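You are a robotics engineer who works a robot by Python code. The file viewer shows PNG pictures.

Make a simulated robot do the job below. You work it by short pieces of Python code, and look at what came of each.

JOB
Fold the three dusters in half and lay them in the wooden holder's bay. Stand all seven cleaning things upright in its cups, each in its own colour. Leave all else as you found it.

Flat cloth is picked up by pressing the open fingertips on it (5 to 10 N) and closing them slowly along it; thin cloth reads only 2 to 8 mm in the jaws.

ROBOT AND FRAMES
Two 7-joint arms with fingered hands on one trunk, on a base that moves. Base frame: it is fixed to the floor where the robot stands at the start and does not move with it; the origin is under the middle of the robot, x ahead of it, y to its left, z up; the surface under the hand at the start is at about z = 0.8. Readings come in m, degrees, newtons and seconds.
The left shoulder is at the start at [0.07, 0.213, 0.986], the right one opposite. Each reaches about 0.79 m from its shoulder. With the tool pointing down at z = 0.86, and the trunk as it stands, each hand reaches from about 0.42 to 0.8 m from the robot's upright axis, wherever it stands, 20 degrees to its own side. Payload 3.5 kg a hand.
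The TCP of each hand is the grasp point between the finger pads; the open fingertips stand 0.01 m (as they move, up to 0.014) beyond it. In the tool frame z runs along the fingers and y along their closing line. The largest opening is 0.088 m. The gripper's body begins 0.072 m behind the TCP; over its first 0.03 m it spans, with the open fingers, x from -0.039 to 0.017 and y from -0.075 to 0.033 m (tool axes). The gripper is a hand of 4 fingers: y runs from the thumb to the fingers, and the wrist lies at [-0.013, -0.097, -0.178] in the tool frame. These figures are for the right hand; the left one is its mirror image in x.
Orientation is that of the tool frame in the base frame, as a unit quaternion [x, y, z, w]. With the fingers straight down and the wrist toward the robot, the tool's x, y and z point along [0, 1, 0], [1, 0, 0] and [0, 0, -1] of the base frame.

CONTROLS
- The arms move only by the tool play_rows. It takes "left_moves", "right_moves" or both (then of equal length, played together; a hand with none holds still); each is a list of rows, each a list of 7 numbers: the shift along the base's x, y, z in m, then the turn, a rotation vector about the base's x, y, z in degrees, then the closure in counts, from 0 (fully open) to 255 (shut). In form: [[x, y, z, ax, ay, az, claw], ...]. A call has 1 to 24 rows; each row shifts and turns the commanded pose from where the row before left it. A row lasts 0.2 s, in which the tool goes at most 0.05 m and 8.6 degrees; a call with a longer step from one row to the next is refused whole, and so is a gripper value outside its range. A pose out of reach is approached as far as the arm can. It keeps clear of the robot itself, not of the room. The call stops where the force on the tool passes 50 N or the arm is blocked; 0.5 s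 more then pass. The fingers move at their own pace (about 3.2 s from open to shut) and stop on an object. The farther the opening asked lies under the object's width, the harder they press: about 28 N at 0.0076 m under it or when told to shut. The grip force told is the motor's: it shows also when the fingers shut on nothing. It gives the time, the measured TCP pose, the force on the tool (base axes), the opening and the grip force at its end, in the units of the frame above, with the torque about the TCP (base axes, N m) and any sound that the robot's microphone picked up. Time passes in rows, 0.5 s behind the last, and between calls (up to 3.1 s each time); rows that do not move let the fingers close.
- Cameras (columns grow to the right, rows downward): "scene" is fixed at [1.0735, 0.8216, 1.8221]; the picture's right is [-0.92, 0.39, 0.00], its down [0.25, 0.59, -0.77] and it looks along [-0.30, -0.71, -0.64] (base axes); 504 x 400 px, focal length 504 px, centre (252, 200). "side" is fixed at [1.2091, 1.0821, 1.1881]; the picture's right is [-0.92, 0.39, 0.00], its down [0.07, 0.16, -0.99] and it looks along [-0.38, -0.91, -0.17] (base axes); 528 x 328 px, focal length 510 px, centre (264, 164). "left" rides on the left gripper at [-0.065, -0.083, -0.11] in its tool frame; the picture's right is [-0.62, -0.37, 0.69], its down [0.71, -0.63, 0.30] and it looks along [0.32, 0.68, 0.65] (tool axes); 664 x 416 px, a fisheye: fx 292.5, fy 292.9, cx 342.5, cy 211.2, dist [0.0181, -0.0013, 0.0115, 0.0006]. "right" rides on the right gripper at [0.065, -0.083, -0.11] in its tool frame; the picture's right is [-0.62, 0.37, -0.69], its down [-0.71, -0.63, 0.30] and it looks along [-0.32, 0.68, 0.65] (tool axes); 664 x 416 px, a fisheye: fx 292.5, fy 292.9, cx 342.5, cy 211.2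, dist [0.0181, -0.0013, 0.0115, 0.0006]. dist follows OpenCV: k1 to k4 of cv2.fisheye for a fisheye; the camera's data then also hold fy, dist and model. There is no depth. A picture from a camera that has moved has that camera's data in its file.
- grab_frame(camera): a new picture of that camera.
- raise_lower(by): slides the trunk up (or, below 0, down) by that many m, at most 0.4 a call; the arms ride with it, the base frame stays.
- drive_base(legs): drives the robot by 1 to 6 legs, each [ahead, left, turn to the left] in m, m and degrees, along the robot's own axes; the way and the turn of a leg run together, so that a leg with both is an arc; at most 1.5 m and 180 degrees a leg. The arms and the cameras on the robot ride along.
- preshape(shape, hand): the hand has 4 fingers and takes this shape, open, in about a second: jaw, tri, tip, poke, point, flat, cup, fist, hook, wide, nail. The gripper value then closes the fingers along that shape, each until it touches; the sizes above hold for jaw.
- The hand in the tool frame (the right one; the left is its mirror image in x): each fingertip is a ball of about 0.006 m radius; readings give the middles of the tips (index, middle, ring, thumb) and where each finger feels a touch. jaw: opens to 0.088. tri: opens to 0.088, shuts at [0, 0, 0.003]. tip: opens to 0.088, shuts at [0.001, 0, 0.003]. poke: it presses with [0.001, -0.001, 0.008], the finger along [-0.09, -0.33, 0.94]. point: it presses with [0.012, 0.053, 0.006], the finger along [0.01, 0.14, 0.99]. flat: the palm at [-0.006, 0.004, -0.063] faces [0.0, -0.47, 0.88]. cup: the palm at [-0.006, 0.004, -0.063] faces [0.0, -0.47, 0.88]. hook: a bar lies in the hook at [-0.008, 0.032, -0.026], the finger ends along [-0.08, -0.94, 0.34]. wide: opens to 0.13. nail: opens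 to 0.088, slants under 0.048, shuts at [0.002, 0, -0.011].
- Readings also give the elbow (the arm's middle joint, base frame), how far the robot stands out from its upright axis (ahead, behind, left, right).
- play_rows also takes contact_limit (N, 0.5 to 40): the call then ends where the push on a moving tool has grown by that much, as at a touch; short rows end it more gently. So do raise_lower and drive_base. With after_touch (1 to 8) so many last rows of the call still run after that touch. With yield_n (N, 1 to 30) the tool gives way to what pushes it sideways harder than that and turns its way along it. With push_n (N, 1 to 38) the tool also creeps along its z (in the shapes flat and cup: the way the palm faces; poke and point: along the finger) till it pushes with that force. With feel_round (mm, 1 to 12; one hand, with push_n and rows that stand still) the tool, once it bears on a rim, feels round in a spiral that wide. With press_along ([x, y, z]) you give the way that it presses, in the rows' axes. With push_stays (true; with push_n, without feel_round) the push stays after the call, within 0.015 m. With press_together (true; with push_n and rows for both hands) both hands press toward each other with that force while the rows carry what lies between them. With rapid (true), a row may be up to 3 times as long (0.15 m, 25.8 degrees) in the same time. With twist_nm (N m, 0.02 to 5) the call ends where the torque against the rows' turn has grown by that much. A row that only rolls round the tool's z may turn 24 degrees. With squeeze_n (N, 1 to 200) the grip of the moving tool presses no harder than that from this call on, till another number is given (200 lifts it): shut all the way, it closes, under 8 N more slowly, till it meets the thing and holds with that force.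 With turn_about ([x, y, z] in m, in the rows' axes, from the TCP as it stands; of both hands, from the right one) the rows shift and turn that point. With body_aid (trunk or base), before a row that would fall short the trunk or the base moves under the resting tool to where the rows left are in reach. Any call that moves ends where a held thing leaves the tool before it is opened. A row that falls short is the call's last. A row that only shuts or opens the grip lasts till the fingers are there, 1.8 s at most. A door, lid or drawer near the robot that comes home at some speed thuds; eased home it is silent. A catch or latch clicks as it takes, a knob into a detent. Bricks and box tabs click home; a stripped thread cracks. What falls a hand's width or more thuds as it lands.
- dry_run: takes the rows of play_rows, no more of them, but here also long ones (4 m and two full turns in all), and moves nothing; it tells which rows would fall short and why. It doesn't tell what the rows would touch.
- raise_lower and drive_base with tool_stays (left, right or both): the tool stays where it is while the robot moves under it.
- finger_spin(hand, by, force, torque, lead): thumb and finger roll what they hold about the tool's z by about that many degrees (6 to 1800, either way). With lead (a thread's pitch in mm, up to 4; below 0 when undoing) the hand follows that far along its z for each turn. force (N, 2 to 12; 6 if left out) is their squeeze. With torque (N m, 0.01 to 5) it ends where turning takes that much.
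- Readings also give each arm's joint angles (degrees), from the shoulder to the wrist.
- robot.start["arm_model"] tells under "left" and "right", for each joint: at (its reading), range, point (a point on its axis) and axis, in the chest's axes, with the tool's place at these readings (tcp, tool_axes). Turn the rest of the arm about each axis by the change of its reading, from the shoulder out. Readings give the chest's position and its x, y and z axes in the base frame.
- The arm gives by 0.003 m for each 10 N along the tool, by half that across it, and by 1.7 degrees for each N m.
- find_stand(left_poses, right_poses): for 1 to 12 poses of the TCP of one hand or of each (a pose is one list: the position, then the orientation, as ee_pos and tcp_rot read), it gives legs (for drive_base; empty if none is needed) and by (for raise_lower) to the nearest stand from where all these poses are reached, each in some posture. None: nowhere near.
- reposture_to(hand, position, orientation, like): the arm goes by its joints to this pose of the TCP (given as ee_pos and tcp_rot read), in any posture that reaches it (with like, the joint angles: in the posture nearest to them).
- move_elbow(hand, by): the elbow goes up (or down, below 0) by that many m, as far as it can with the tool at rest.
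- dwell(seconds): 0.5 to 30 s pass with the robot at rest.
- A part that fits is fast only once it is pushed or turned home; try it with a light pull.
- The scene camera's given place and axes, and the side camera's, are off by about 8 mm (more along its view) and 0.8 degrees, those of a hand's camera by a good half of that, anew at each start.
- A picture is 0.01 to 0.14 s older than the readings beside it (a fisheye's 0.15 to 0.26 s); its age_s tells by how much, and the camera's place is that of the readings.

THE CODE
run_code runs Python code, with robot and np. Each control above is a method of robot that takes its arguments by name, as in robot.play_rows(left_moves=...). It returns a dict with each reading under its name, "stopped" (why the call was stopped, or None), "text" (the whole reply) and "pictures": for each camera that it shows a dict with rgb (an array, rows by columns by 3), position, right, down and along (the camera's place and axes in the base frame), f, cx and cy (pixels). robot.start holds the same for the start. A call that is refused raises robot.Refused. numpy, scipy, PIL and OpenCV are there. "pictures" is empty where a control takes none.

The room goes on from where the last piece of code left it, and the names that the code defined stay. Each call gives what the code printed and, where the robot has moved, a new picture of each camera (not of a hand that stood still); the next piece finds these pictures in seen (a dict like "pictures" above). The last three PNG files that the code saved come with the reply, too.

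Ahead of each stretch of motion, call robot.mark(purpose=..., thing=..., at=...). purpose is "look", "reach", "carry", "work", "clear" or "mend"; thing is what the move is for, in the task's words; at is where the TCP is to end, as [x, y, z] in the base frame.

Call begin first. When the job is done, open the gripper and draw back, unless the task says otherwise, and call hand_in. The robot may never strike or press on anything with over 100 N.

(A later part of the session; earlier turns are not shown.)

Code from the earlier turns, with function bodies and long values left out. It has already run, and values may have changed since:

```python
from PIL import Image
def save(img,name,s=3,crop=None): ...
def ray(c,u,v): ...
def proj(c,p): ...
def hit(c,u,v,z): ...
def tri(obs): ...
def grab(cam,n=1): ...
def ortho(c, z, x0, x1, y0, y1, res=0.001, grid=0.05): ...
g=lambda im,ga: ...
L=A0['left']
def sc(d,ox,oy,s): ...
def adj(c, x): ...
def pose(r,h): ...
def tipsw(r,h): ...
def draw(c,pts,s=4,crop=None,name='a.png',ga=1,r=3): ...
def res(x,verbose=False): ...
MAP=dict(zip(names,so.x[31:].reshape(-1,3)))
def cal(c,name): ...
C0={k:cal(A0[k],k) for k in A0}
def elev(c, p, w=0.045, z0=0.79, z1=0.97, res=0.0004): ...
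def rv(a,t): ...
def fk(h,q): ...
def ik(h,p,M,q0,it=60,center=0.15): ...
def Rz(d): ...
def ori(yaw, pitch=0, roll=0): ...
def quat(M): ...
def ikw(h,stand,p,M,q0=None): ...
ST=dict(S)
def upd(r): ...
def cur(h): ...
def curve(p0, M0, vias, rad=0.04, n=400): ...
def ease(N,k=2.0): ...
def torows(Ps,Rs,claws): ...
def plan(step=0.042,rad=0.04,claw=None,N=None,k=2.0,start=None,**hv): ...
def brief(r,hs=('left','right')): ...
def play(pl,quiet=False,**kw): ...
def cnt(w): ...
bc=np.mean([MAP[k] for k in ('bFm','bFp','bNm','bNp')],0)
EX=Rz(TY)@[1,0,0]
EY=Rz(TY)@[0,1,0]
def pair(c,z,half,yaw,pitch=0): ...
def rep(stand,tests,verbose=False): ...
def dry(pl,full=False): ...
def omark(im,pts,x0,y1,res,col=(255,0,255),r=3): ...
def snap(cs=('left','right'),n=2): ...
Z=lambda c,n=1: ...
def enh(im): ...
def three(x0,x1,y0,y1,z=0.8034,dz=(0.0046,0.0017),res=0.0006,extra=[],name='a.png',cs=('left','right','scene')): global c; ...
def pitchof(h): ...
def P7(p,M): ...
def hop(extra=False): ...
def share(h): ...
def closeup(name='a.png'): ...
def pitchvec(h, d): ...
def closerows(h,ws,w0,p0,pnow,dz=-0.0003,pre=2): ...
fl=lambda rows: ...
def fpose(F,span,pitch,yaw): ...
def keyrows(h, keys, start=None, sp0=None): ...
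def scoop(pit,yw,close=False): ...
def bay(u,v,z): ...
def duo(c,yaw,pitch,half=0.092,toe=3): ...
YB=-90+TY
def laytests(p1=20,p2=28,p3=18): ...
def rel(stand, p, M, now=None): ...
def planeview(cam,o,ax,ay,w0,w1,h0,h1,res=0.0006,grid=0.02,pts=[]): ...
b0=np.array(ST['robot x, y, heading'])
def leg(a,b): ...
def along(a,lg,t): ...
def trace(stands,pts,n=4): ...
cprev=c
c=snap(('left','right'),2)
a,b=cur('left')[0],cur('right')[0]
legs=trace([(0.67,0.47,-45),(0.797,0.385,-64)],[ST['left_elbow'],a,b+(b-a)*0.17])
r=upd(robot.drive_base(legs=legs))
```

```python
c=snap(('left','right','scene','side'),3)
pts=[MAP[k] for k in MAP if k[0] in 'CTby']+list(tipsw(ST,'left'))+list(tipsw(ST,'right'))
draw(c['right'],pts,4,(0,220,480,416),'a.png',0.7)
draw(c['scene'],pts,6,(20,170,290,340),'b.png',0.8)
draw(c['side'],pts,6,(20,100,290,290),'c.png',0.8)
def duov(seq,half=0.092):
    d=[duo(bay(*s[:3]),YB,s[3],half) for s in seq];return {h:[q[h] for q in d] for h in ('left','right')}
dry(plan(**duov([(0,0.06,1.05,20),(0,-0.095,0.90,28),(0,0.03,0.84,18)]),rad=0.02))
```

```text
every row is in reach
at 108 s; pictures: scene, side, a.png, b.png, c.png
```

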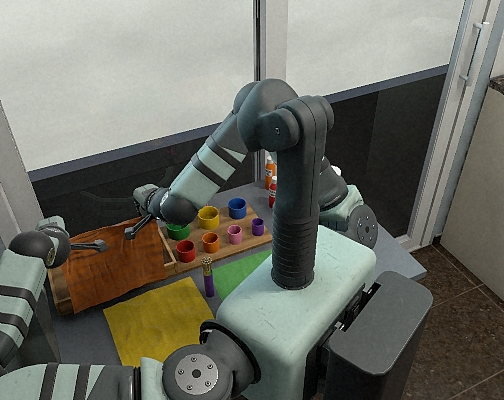

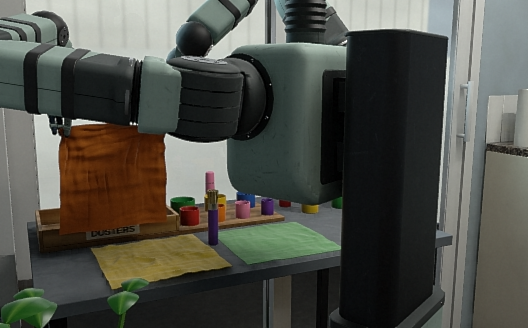

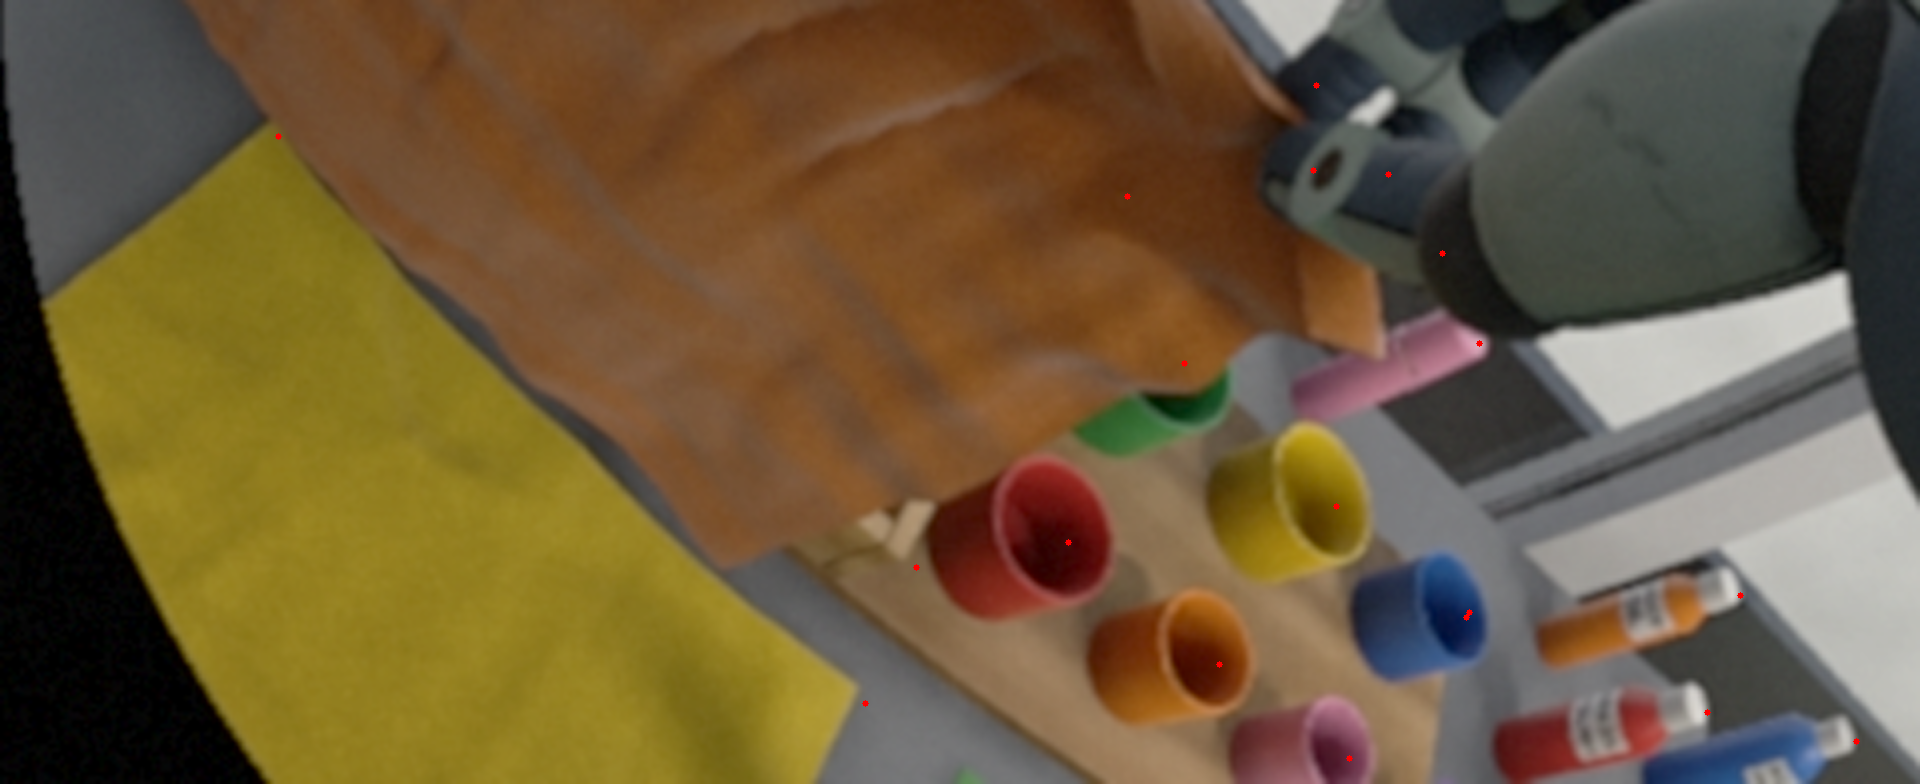

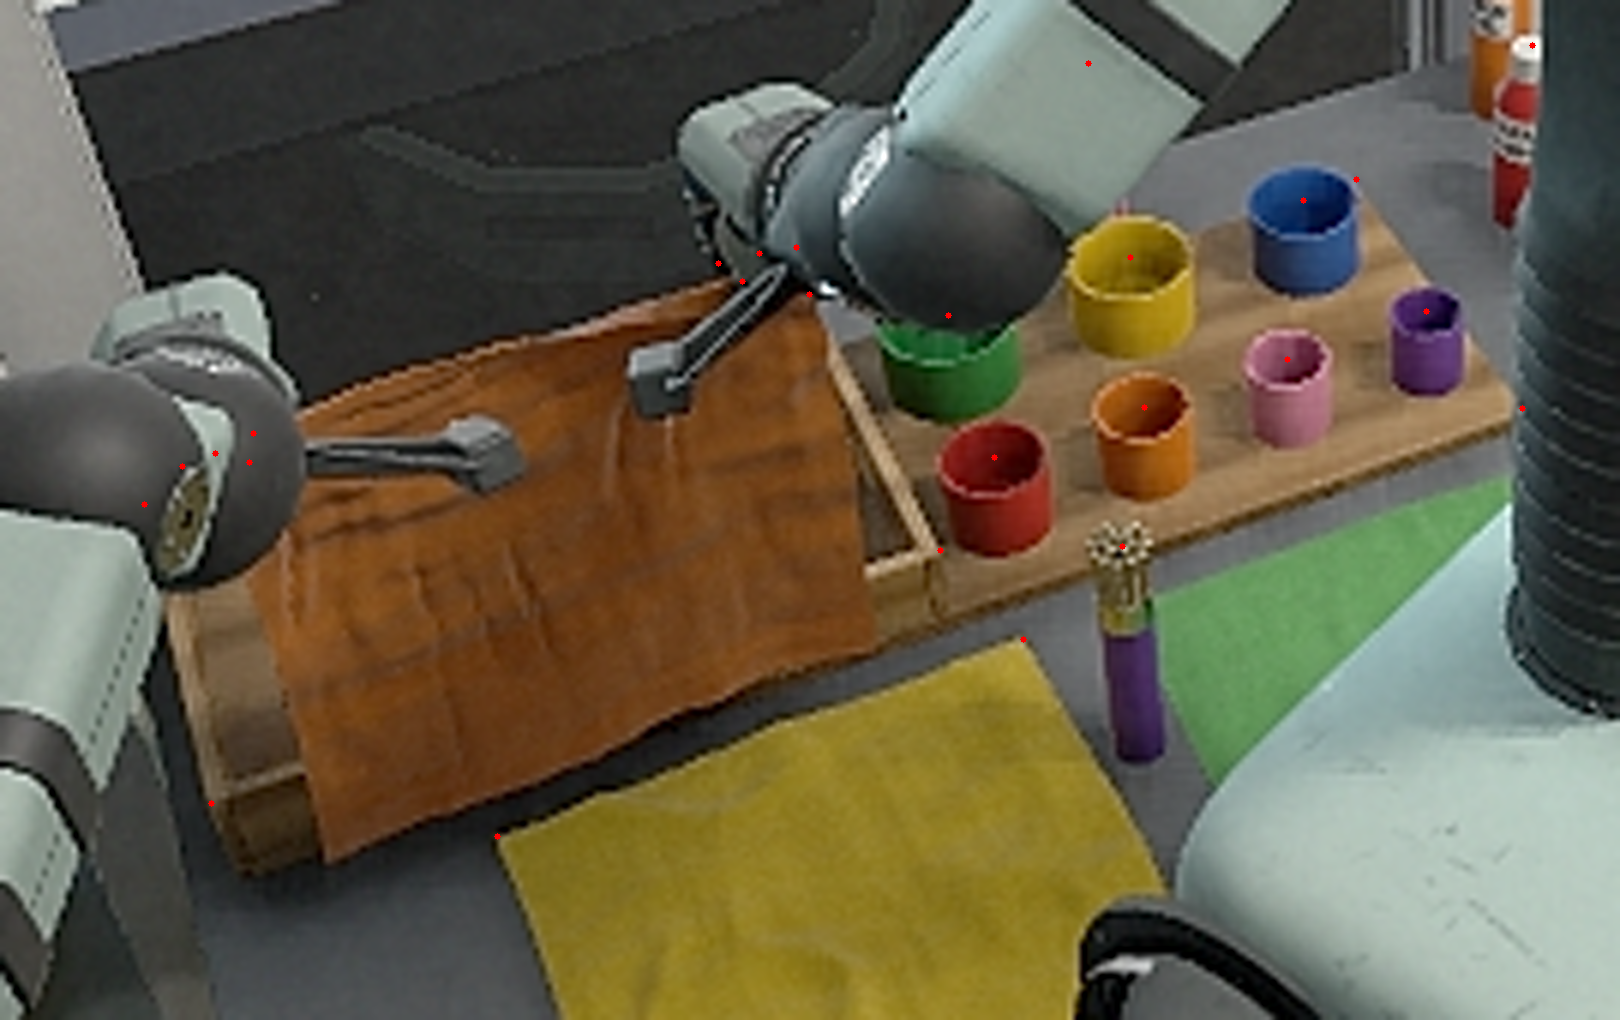

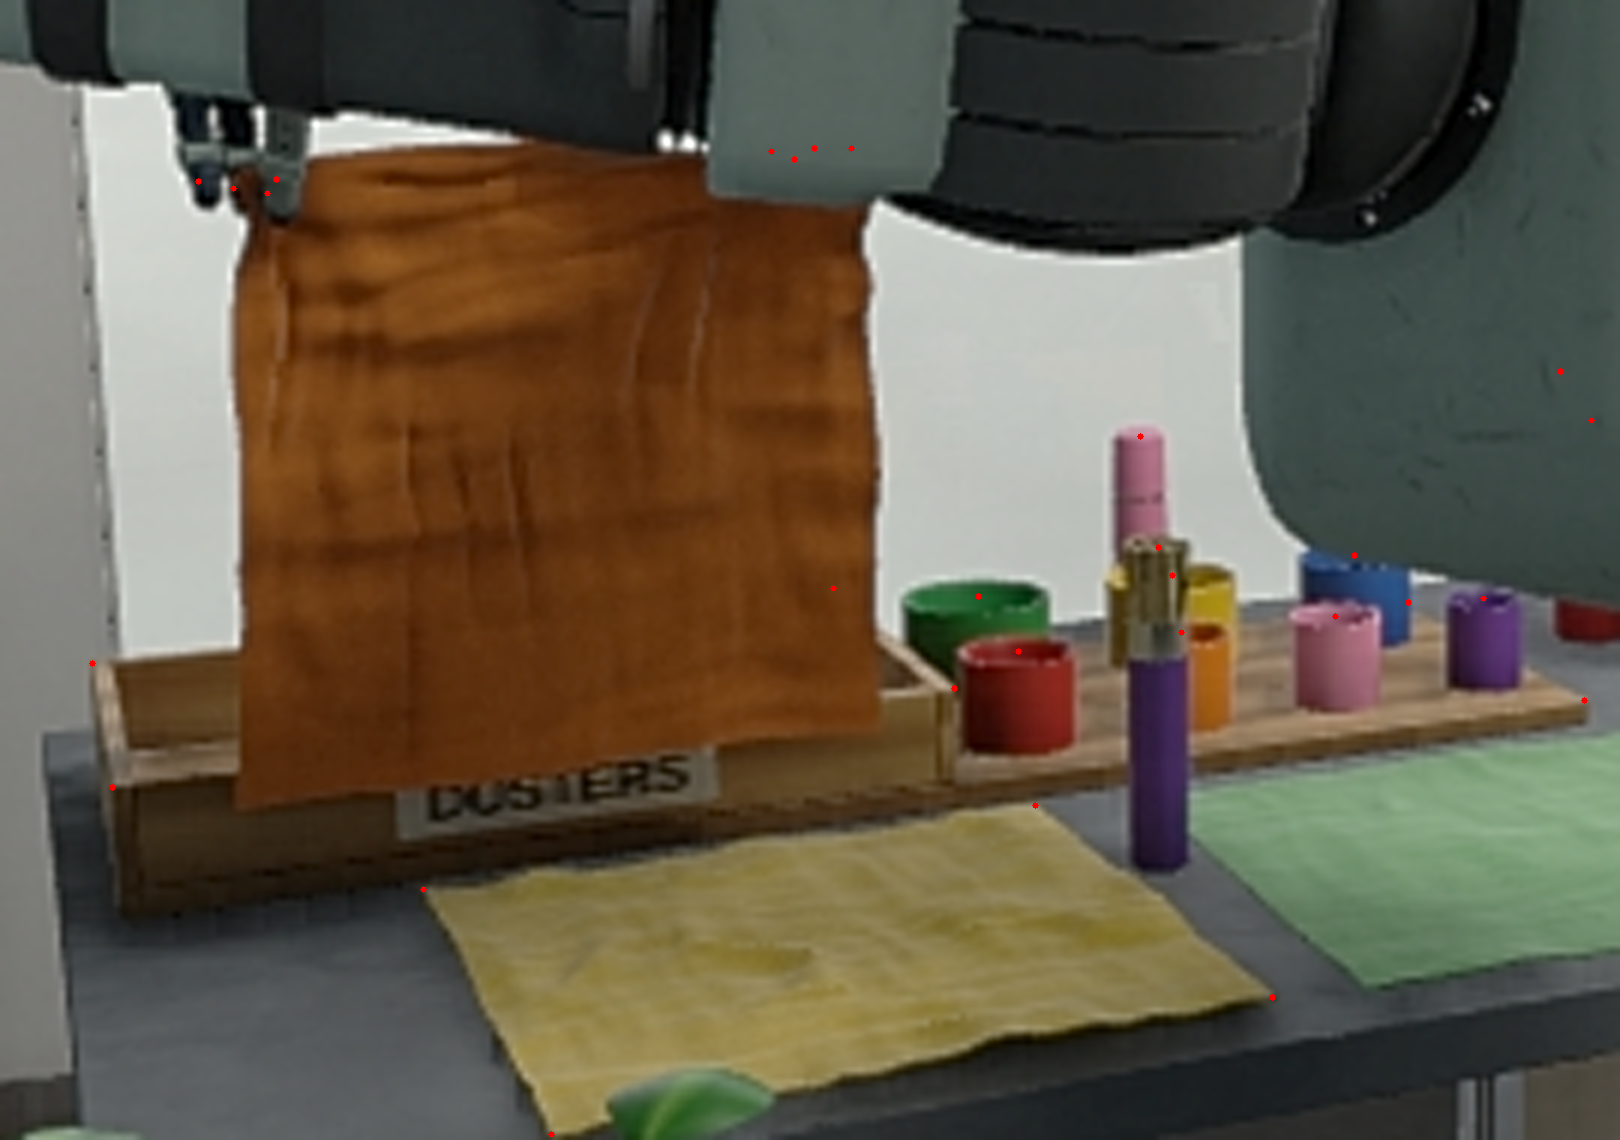

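```python
def tobay(p): q=np.array(p)-[bc[0],bc[1],0];return np.array([q@EX,q@EY,q[2]]).round(4)
for o in ([(c['scene'],20+328/6,170+862/6),(c['side'],20+238/6,100+808/6),(c['left'],497,359)],[(c['scene'],20+877/6,170+648/6),(c['side'],20+880/6,100+726/6),(c['right'],728/4,220+566/4)]):
    p,e=tri(o[:2]);print(tobay(p),e);p,e=tri(o);print(tobay(p),e)
print(tobay(cur('left')[0]),tobay(cur('right')[0]))
print([tobay(MAP[k]) for k in ('bFm','bFp','bNm','bNp')])
```

```text
[0.1196 0.1488 0.8533] [array([ 0.2, -0. ]), array([-0.2, -0. ])]
[0.1218 0.1448 0.8526] [array([-1. , -0.7]), array([-1.5, -0.1]), array([ 5.1, -0.6])]
[-0.1134  0.1381  0.8518] [array([ 0.2, -0. ]), array([-0.2, -0. ])]
[-0.1131  0.134   0.8496] [array([-0.3, -0.5]), array([-0.8,  0.5]), array([1. , 2.3])]
[0.0968 0.1458 1.0752] [-0.0874  0.1381  1.0754]
[array([-0.1569, -0.0954,  0.8506]), array([ 0.1559, -0.094 ,  0.8507]), array([-0.1564,  0.0948,  0.8511]), array([0.1574, 0.0946, 0.8505])]
at 108 s; pictures: none, as the robot has not moved
```

```python
robot.mark(purpose='work',thing='fold the orange duster into the bay: lay the lower half',at=list(bay(0.002,-0.075,0.917)))
U=0.002
pl=plan(**duov([(U,0.088,1.083,20),(U,0.064,1.056,20),(U,0.051,1.036,20),(U,0.02,1.028,21),(U,-0.01,1.008,22),(U,-0.05,0.963,24),(U,-0.075,0.917,25)]),rad=0.012,step=0.018)
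print(len(pl['left_moves']));r=dry(pl)
if 'every row' in r['text']: r=play(pl);print(r['left_elbow'],r['right_elbow'])
```

```text
19
every row is in reach
t 112.6 stopped None base [0.7896, 0.3918, -61.8] chest z 1.1564
left [1.1636, -0.2715, 0.9173] F [-2.2, -0.2, -0.8] T [-0.09, 0.0, 0.05] w 0.0 gf 13.4 q [81.9, 7.5, 85.4, 36.9, 18.2, 1.3, -89.9]
right [0.9799, -0.2798, 0.9166] F [1.4, 0.1, 0.1] T [0.01, -0.03, 0.05] w 0.0024 gf 13.4 q [112.4, -7.1, 24.4, 76.6, 47.4, 23.7, 21.7]
  left joints allow a turn about the tool's z of : [10.0, -60.0]
  right joints allow a turn about the tool's z of : [40.0, -130.0]
  stops so far : 1
[1.154, 0.178, 1.113] [0.806, 0.007, 1.244]
at 113 s; pictures: scene, right, left, side
```

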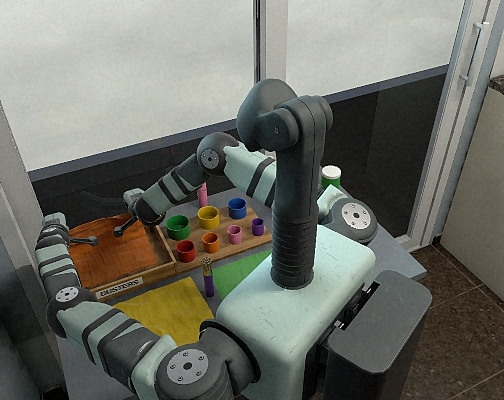

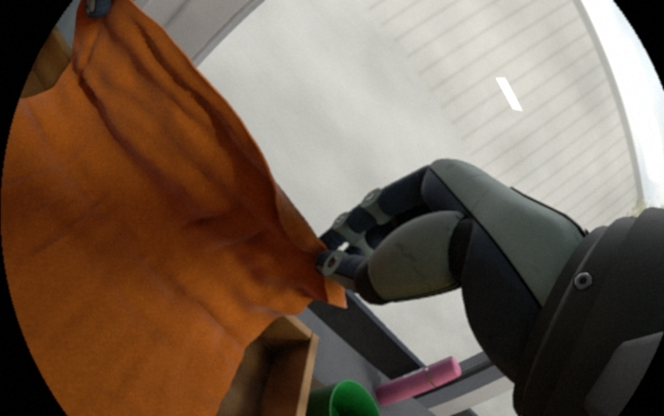

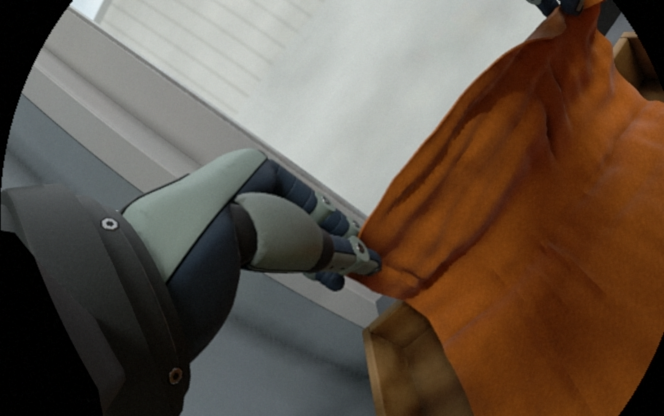

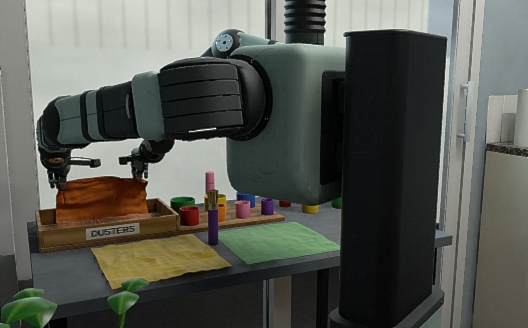

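```python
def bayview(z=0.814,cs=('left','right','scene'),name='a.png',n=3):
    global c
    c=snap(tuple(set(cs)|{'side'}),n)
    tp=[cur('left')[0],cur('right')[0]]
    Image.fromarray(np.hstack([planeview(c[k],bay(0,0,z),-EX,-EY,-0.18,0.18,-0.14,0.14,res=0.0006,pts=tp) for k in cs])).save(name)
bayview()
save(c['scene']['rgb'],'b.png',7,(20,180,220,330))
```

```text
at 113 s; pictures: a.png, b.png
```

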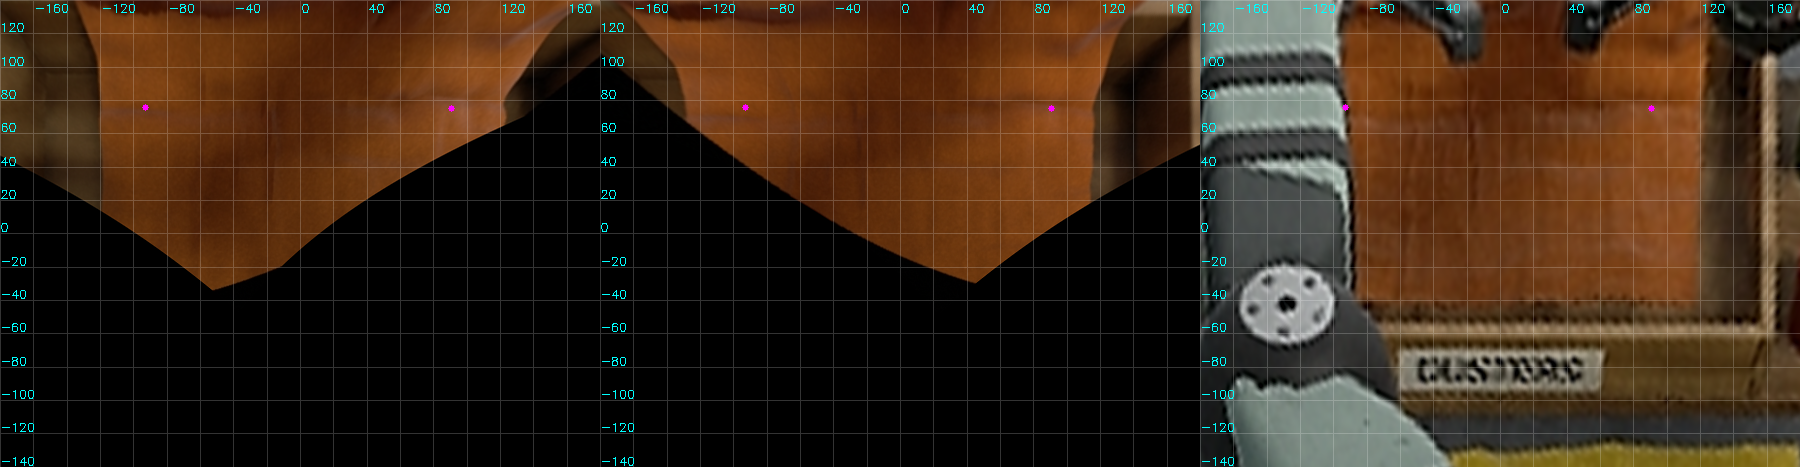

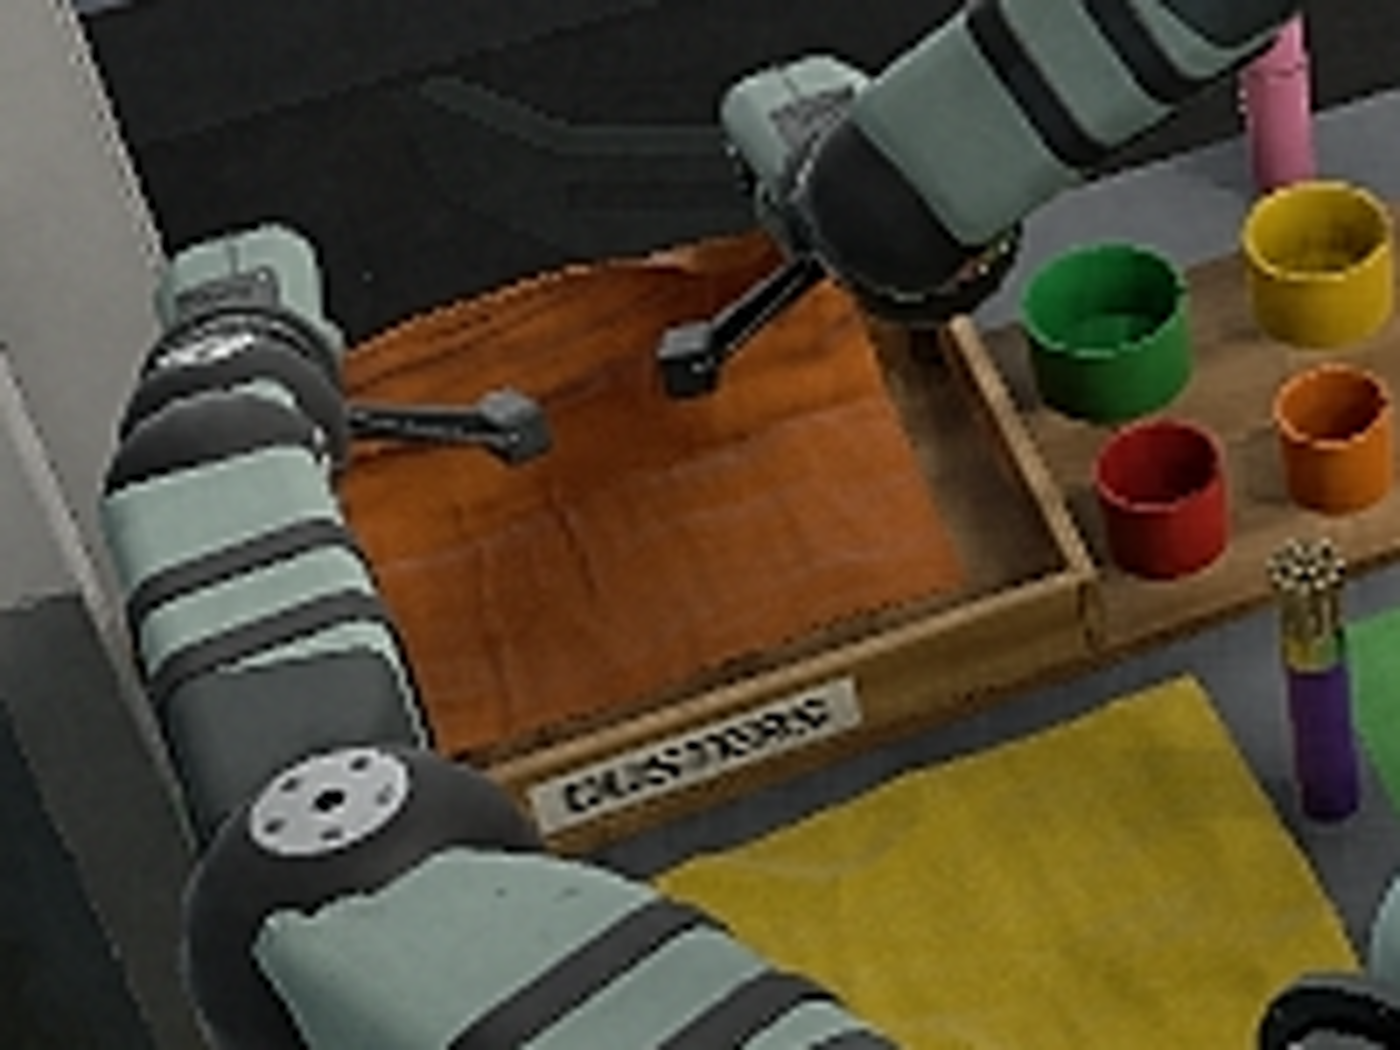

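```python
robot.mark(purpose='work',thing='fold the orange duster: upper half back over the lower',at=list(bay(0.002,0.025,0.838)))
pl=plan(**duov([(U,-0.06,0.908,25),(U,-0.03,0.897,26),(U,0.002,0.873,27),(U,0.025,0.838,28)],half=0.0905),rad=0.015,step=0.016)
print(len(pl['left_moves']));r=dry(pl)
if 'every row' in r['text']: r=play(pl)
```

```text
10
every row is in reach
t 115.2 stopped None base [0.7896, 0.3918, -61.8] chest z 1.1579
left [1.1591, -0.1697, 0.8375] F [-0.6, -0.3, -0.9] T [-0.08, 0.01, 0.04] w 0.0 gf 14.2 q [69.8, 30.3, 83.2, 74.6, 1.1, 18.3, -95.2]
right [0.9782, -0.1789, 0.8382] F [-0.3, -0.1, 0.2] T [0.04, -0.02, 0.05] w 0.0024 gf 13.7 q [100.3, -13.8, 31.4, 84.6, 69.5, 38.7, 43.2]
  left joints allow a turn about the tool's z of : [70.0, -130.0]
  right joints allow a turn about the tool's z of : [40.0, -270.0]
  stops so far : 1
at 115 s; pictures: scene, right, left, side
```

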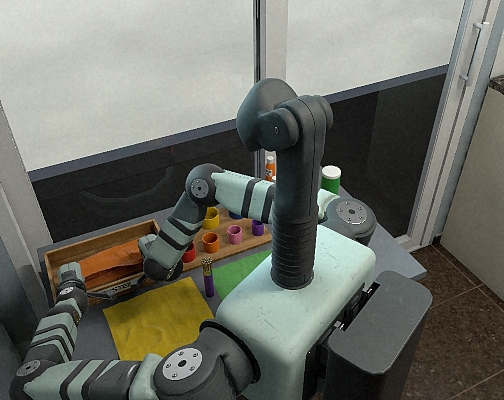

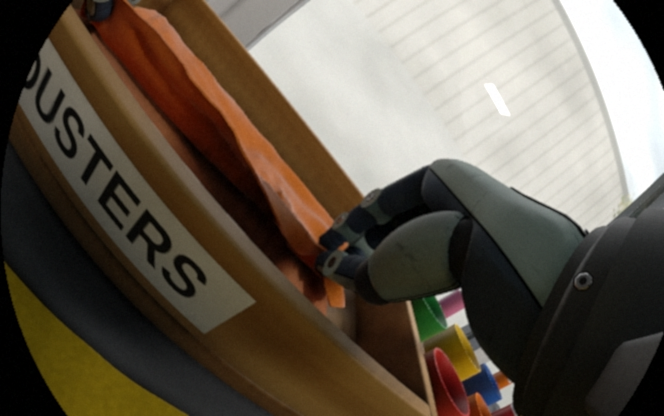

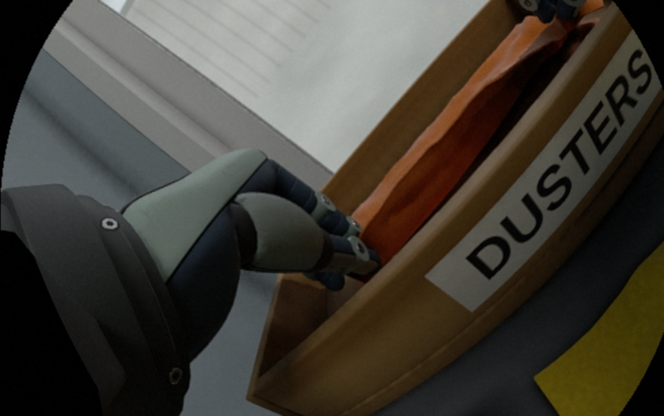

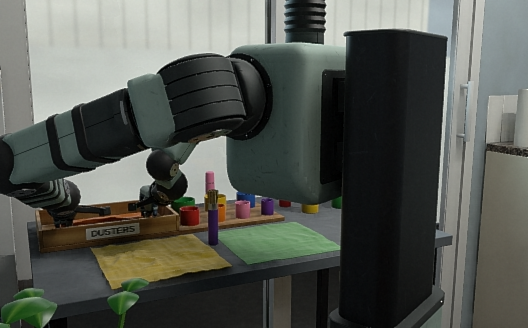

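```python
bayview(0.817)
save(c['scene']['rgb'],'b.png',7,(20,180,220,330))
```

```text
at 115 s; pictures: a.png, b.png
```

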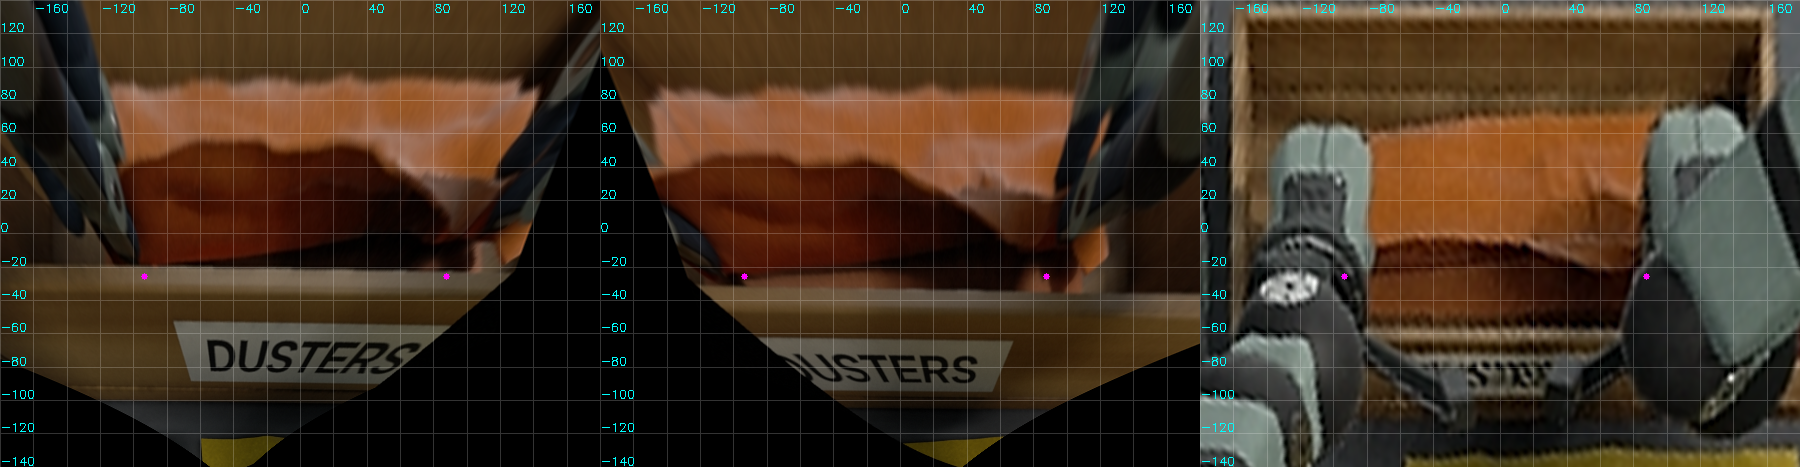

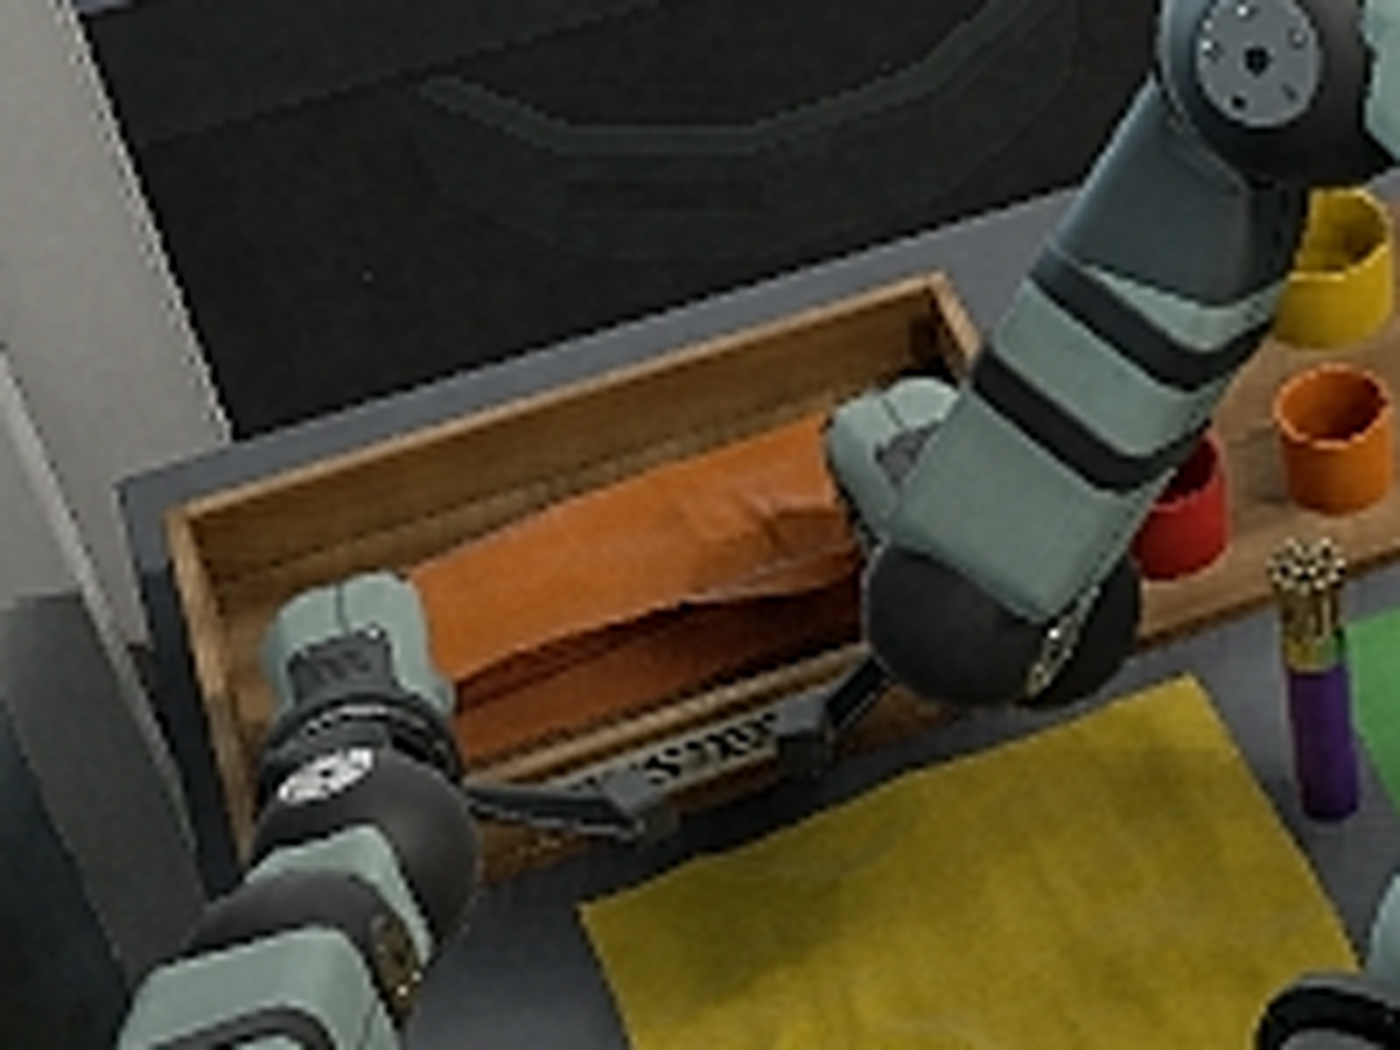

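```python
robot.mark(purpose='clear',thing='orange duster',at=list(bay(0.002,0.13,0.97)))
co=cnt(0.024)
s1=duo(bay(U,0.031,0.838),YB,28,0.0905)
p1=plan(**{h:[s1[h]] for h in s1},N=4,claw=co,k=0)
p2=plan(start=s1,**duov([(U,0.05,0.851,27),(U,0.062,0.90,20),(U,0.11,0.97,8)],half=0.0905),rad=0.02,step=0.028,claw=co)
pl={k:p1[k]+p2[k] for k in p1}
r=dry(pl)
if 'every row' in r['text']: r=play(pl)
```

```text
every row is in reach
t 118.7 stopped None base [0.7896, 0.3918, -61.8] chest z 1.1578
left [1.153, -0.0865, 0.9696] F [0.0, 0.2, -0.5] T [-0.06, 0.02, 0.0] w 0.0246 gf 0.0 q [93.4, 38.4, 91.7, 95.5, 52.6, 17.9, -67.2]
right [0.9733, -0.0945, 0.97] F [-0.1, -0.1, -0.1] T [0.01, -0.02, 0.0] w 0.0232 gf 0.1 q [129.1, -2.5, 51.0, 107.8, 68.7, 9.9, 36.3]
  left joints allow a turn about the tool's z of : [110.0, -90.0]
  right joints allow a turn about the tool's z of : [40.0, -220.0]
  stops so far : 1
at 119 s; pictures: scene, right, left, side
```

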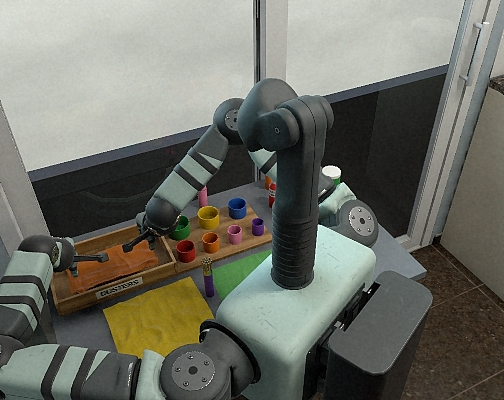

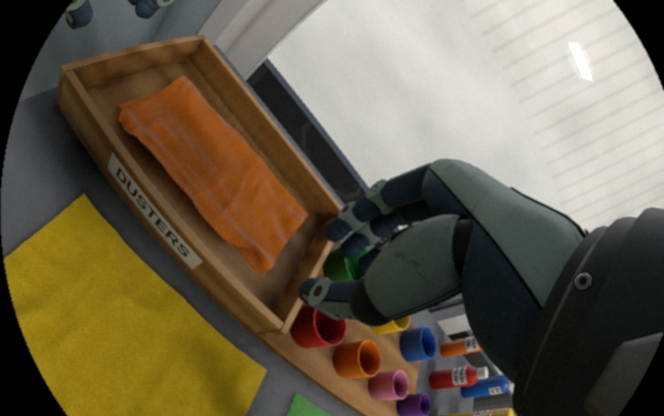

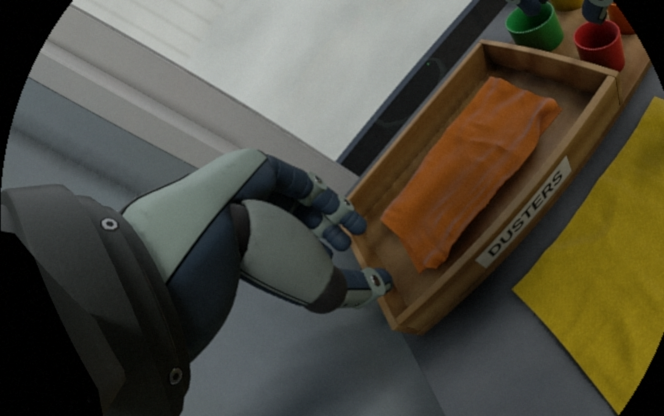

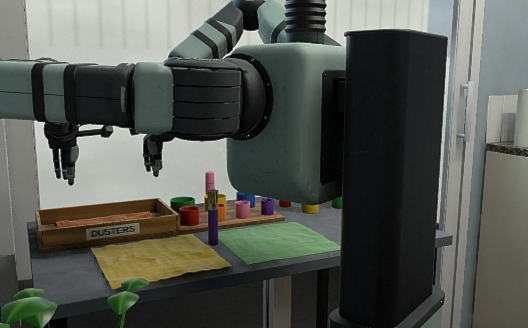

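```python
bayview(0.816)
save(c['scene']['rgb'],'b.png',7,(20,180,220,330))
```

```text
at 119 s; pictures: a.png, b.png
```

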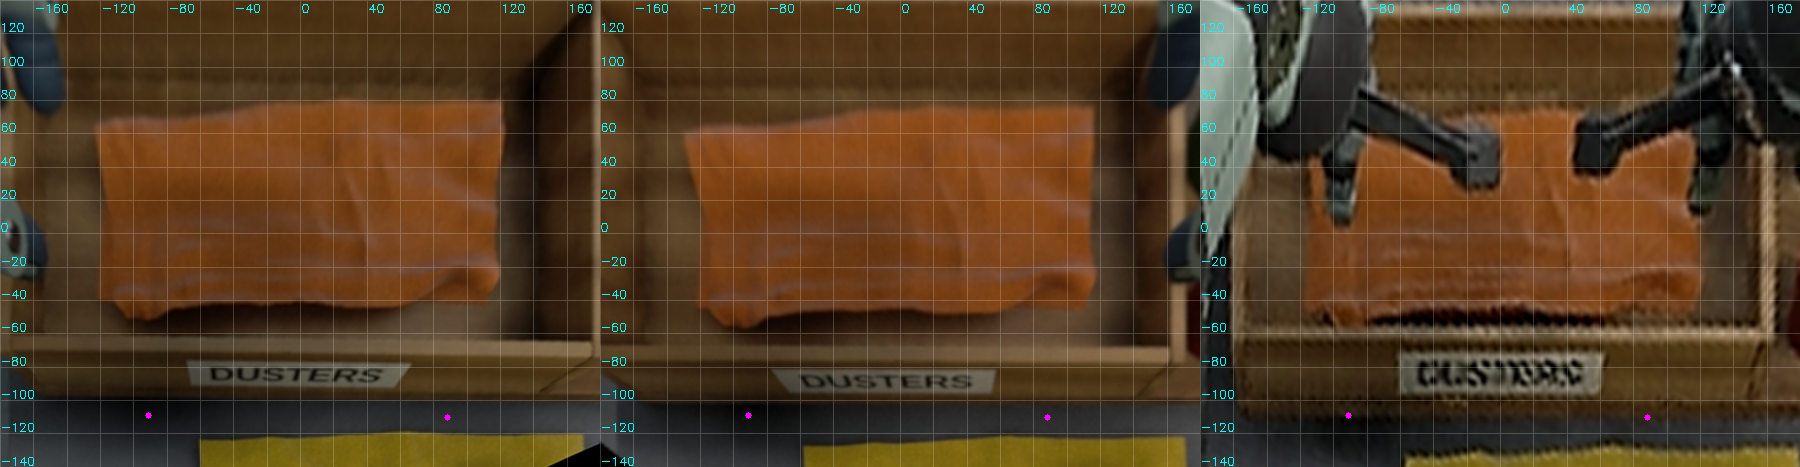

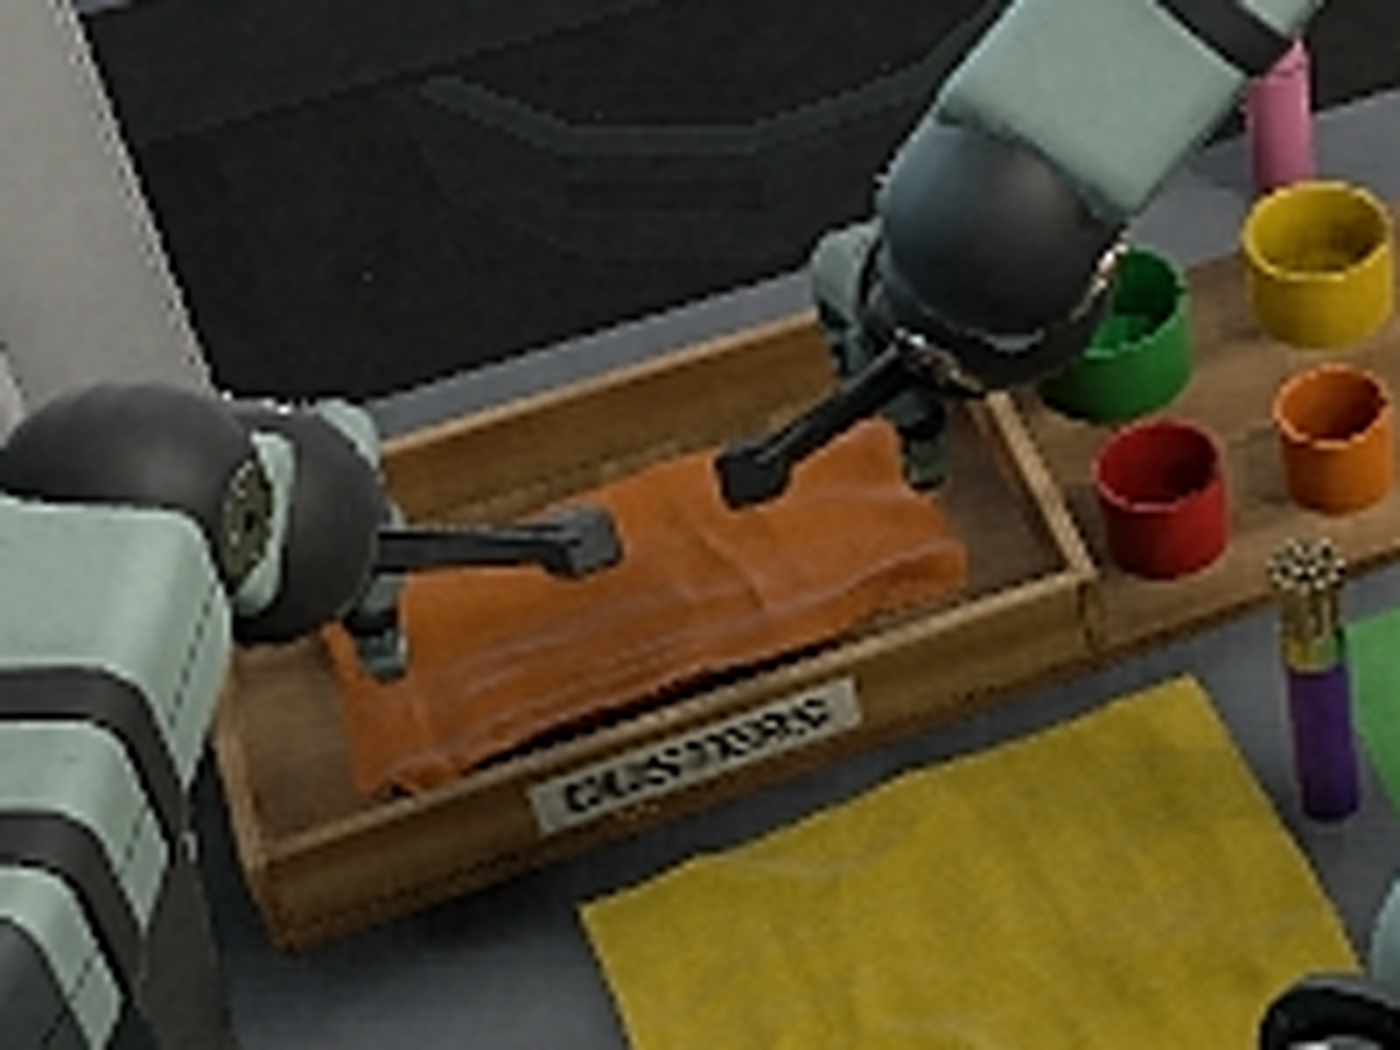

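```python
# table's near rim from the first pictures
im=ortho(C0['scene'],0.8024,0.3,1.1,0.13,0.23,res=0.0005,grid=0.01);im2=ortho(C0['left'],0.8024,0.3,1.1,0.13,0.23,res=0.0005,grid=0.01)
rim=lambda x:0.1509+(x-0.2876)*np.tan(np.radians(2.8))
pts=[[x,rim(x)] for x in np.arange(0.32,1.1,0.04)]
Image.fromarray(np.vstack([omark(ortho(q,0.8024,0.3,1.1,0.13,0.23,res=0.0005,grid=0),pts,0.3,0.23,0.0005,r=2) for q in (C0['scene'],C0['left'])])).save('a.png')
def picktests(xc,yl=0,yr=0,half=0.09,pit=40):
    o={}
    for nm,(dy,z,p) in dict(press=(-0.05,0.813,-3),drag=(0.0,0.813,-3),sc=(0.025,0.79,pit),cl=(0.005,0.812,pit),up=(-0.07,1.08,15)).items():
        o[nm]={'left':([xc+half,rim(xc+half)+dy,z],ori(YB-5+yl,p)),'right':([xc-half,rim(xc-half)+dy,z],ori(YB+5+yr,p))}
    return o
for st in [(0.62,0.68,-80,1.157),(0.62,0.70,-78,1.157),(0.62,0.66,-78,1.157)]: rep(st,picktests(0.70))
for st in [(0.62,0.68,-55,1.157),(0.64,0.60,-52,1.157),(0.66,0.55,-50,1.157),(0.62,0.68,-45,1.157),(0.62,0.6,-45,1.157),(0.60,0.62,-40,1.157)]:
    rep(st,picktests(0.985));rep(st,picktests(0.985,12,15))
```

```text
(0.62, 0.68, -80, 1.157) pressl:36 pressr:25 dragl:40 dragr:26 scl:13 scr:16 cll:13 clr:19 upl:38 upr:20
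(0.62, 0.7, -78, 1.157) pressl:31 pressr:25 dragl:36 dragr:27 scl:11 scr:18 cll:14 clr:22 upl:40 upr:20
(0.62, 0.66, -78, 1.157) pressl:35 pressr:26 dragl:39 dragr:27 scl:12 scr:10 cll:12 clr:14 upl:37 upr:17
(0.62, 0.68, -55, 1.157) pressl:0(!0.011) pressr:15 dragl:30 dragr:15 scl:32 scr:0(!0.072) cll:36 clr:0(!0.035) upl:32 upr:15
(0.62, 0.68, -55, 1.157) pressl:9 pressr:19 dragl:30 dragr:20 scl:34 scr:21 cll:34 clr:23 upl:32 upr:22
(0.64, 0.6, -52, 1.157) pressl:31 pressr:18 dragl:39 dragr:15 scl:24 scr:0(!0.183) cll:27 clr:0(!0.154) upl:44 upr:17
(0.64, 0.6, -52, 1.157) pressl:31 pressr:22 dragl:39 dragr:20 scl:19 scr:4 cll:25 clr:5 upl:43 upr:22
(0.66, 0.55, -50, 1.157) pressl:36 pressr:17 dragl:42 dragr:12 scl:24 scr:0(!0.072) cll:26 clr:0(!0.211) upl:42 upr:16
(0.66, 0.55, -50, 1.157) pressl:35 pressr:22 dragl:42 dragr:17 scl:19 scr:0(!0.027) cll:20 clr:0(!0.022) upl:41 upr:18
(0.62, 0.68, -45, 1.157) pressl:4(!0.044) pressr:21 dragl:9(!0.005) dragr:21 scl:28 scr:0(!0.054) cll:27 clr:0(!0.034) upl:9(!0.003) upr:21
(0.62, 0.68, -45, 1.157) pressl:0(!0.038) pressr:24 dragl:8 dragr:25 scl:26 scr:13 cll:26 clr:15 upl:10 upr:20
(0.62, 0.6, -45, 1.157) pressl:18 pressr:20 dragl:30 dragr:17 scl:29 scr:0(!0.152) cll:32 clr:0(!0.127) upl:34 upr:19
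(0.62, 0.6, -45, 1.157) pressl:19 pressr:24 dragl:30 dragr:22 scl:29 scr:1 cll:33 clr:2 upl:33 upr:19
(0.6, 0.62, -40, 1.157) pressl:0(!0.025) pressr:22 dragl:16 dragr:20 scl:31 scr:0(!0.106) cll:30 clr:0(!0.084) upl:18 upr:21
(0.6, 0.62, -40, 1.157) pressl:2(!0.015) pressr:25 dragl:17 dragr:24 scl:28 scr:3 cll:28 clr:2 upl:19 upr:18
at 119 s; pictures: a.png
```

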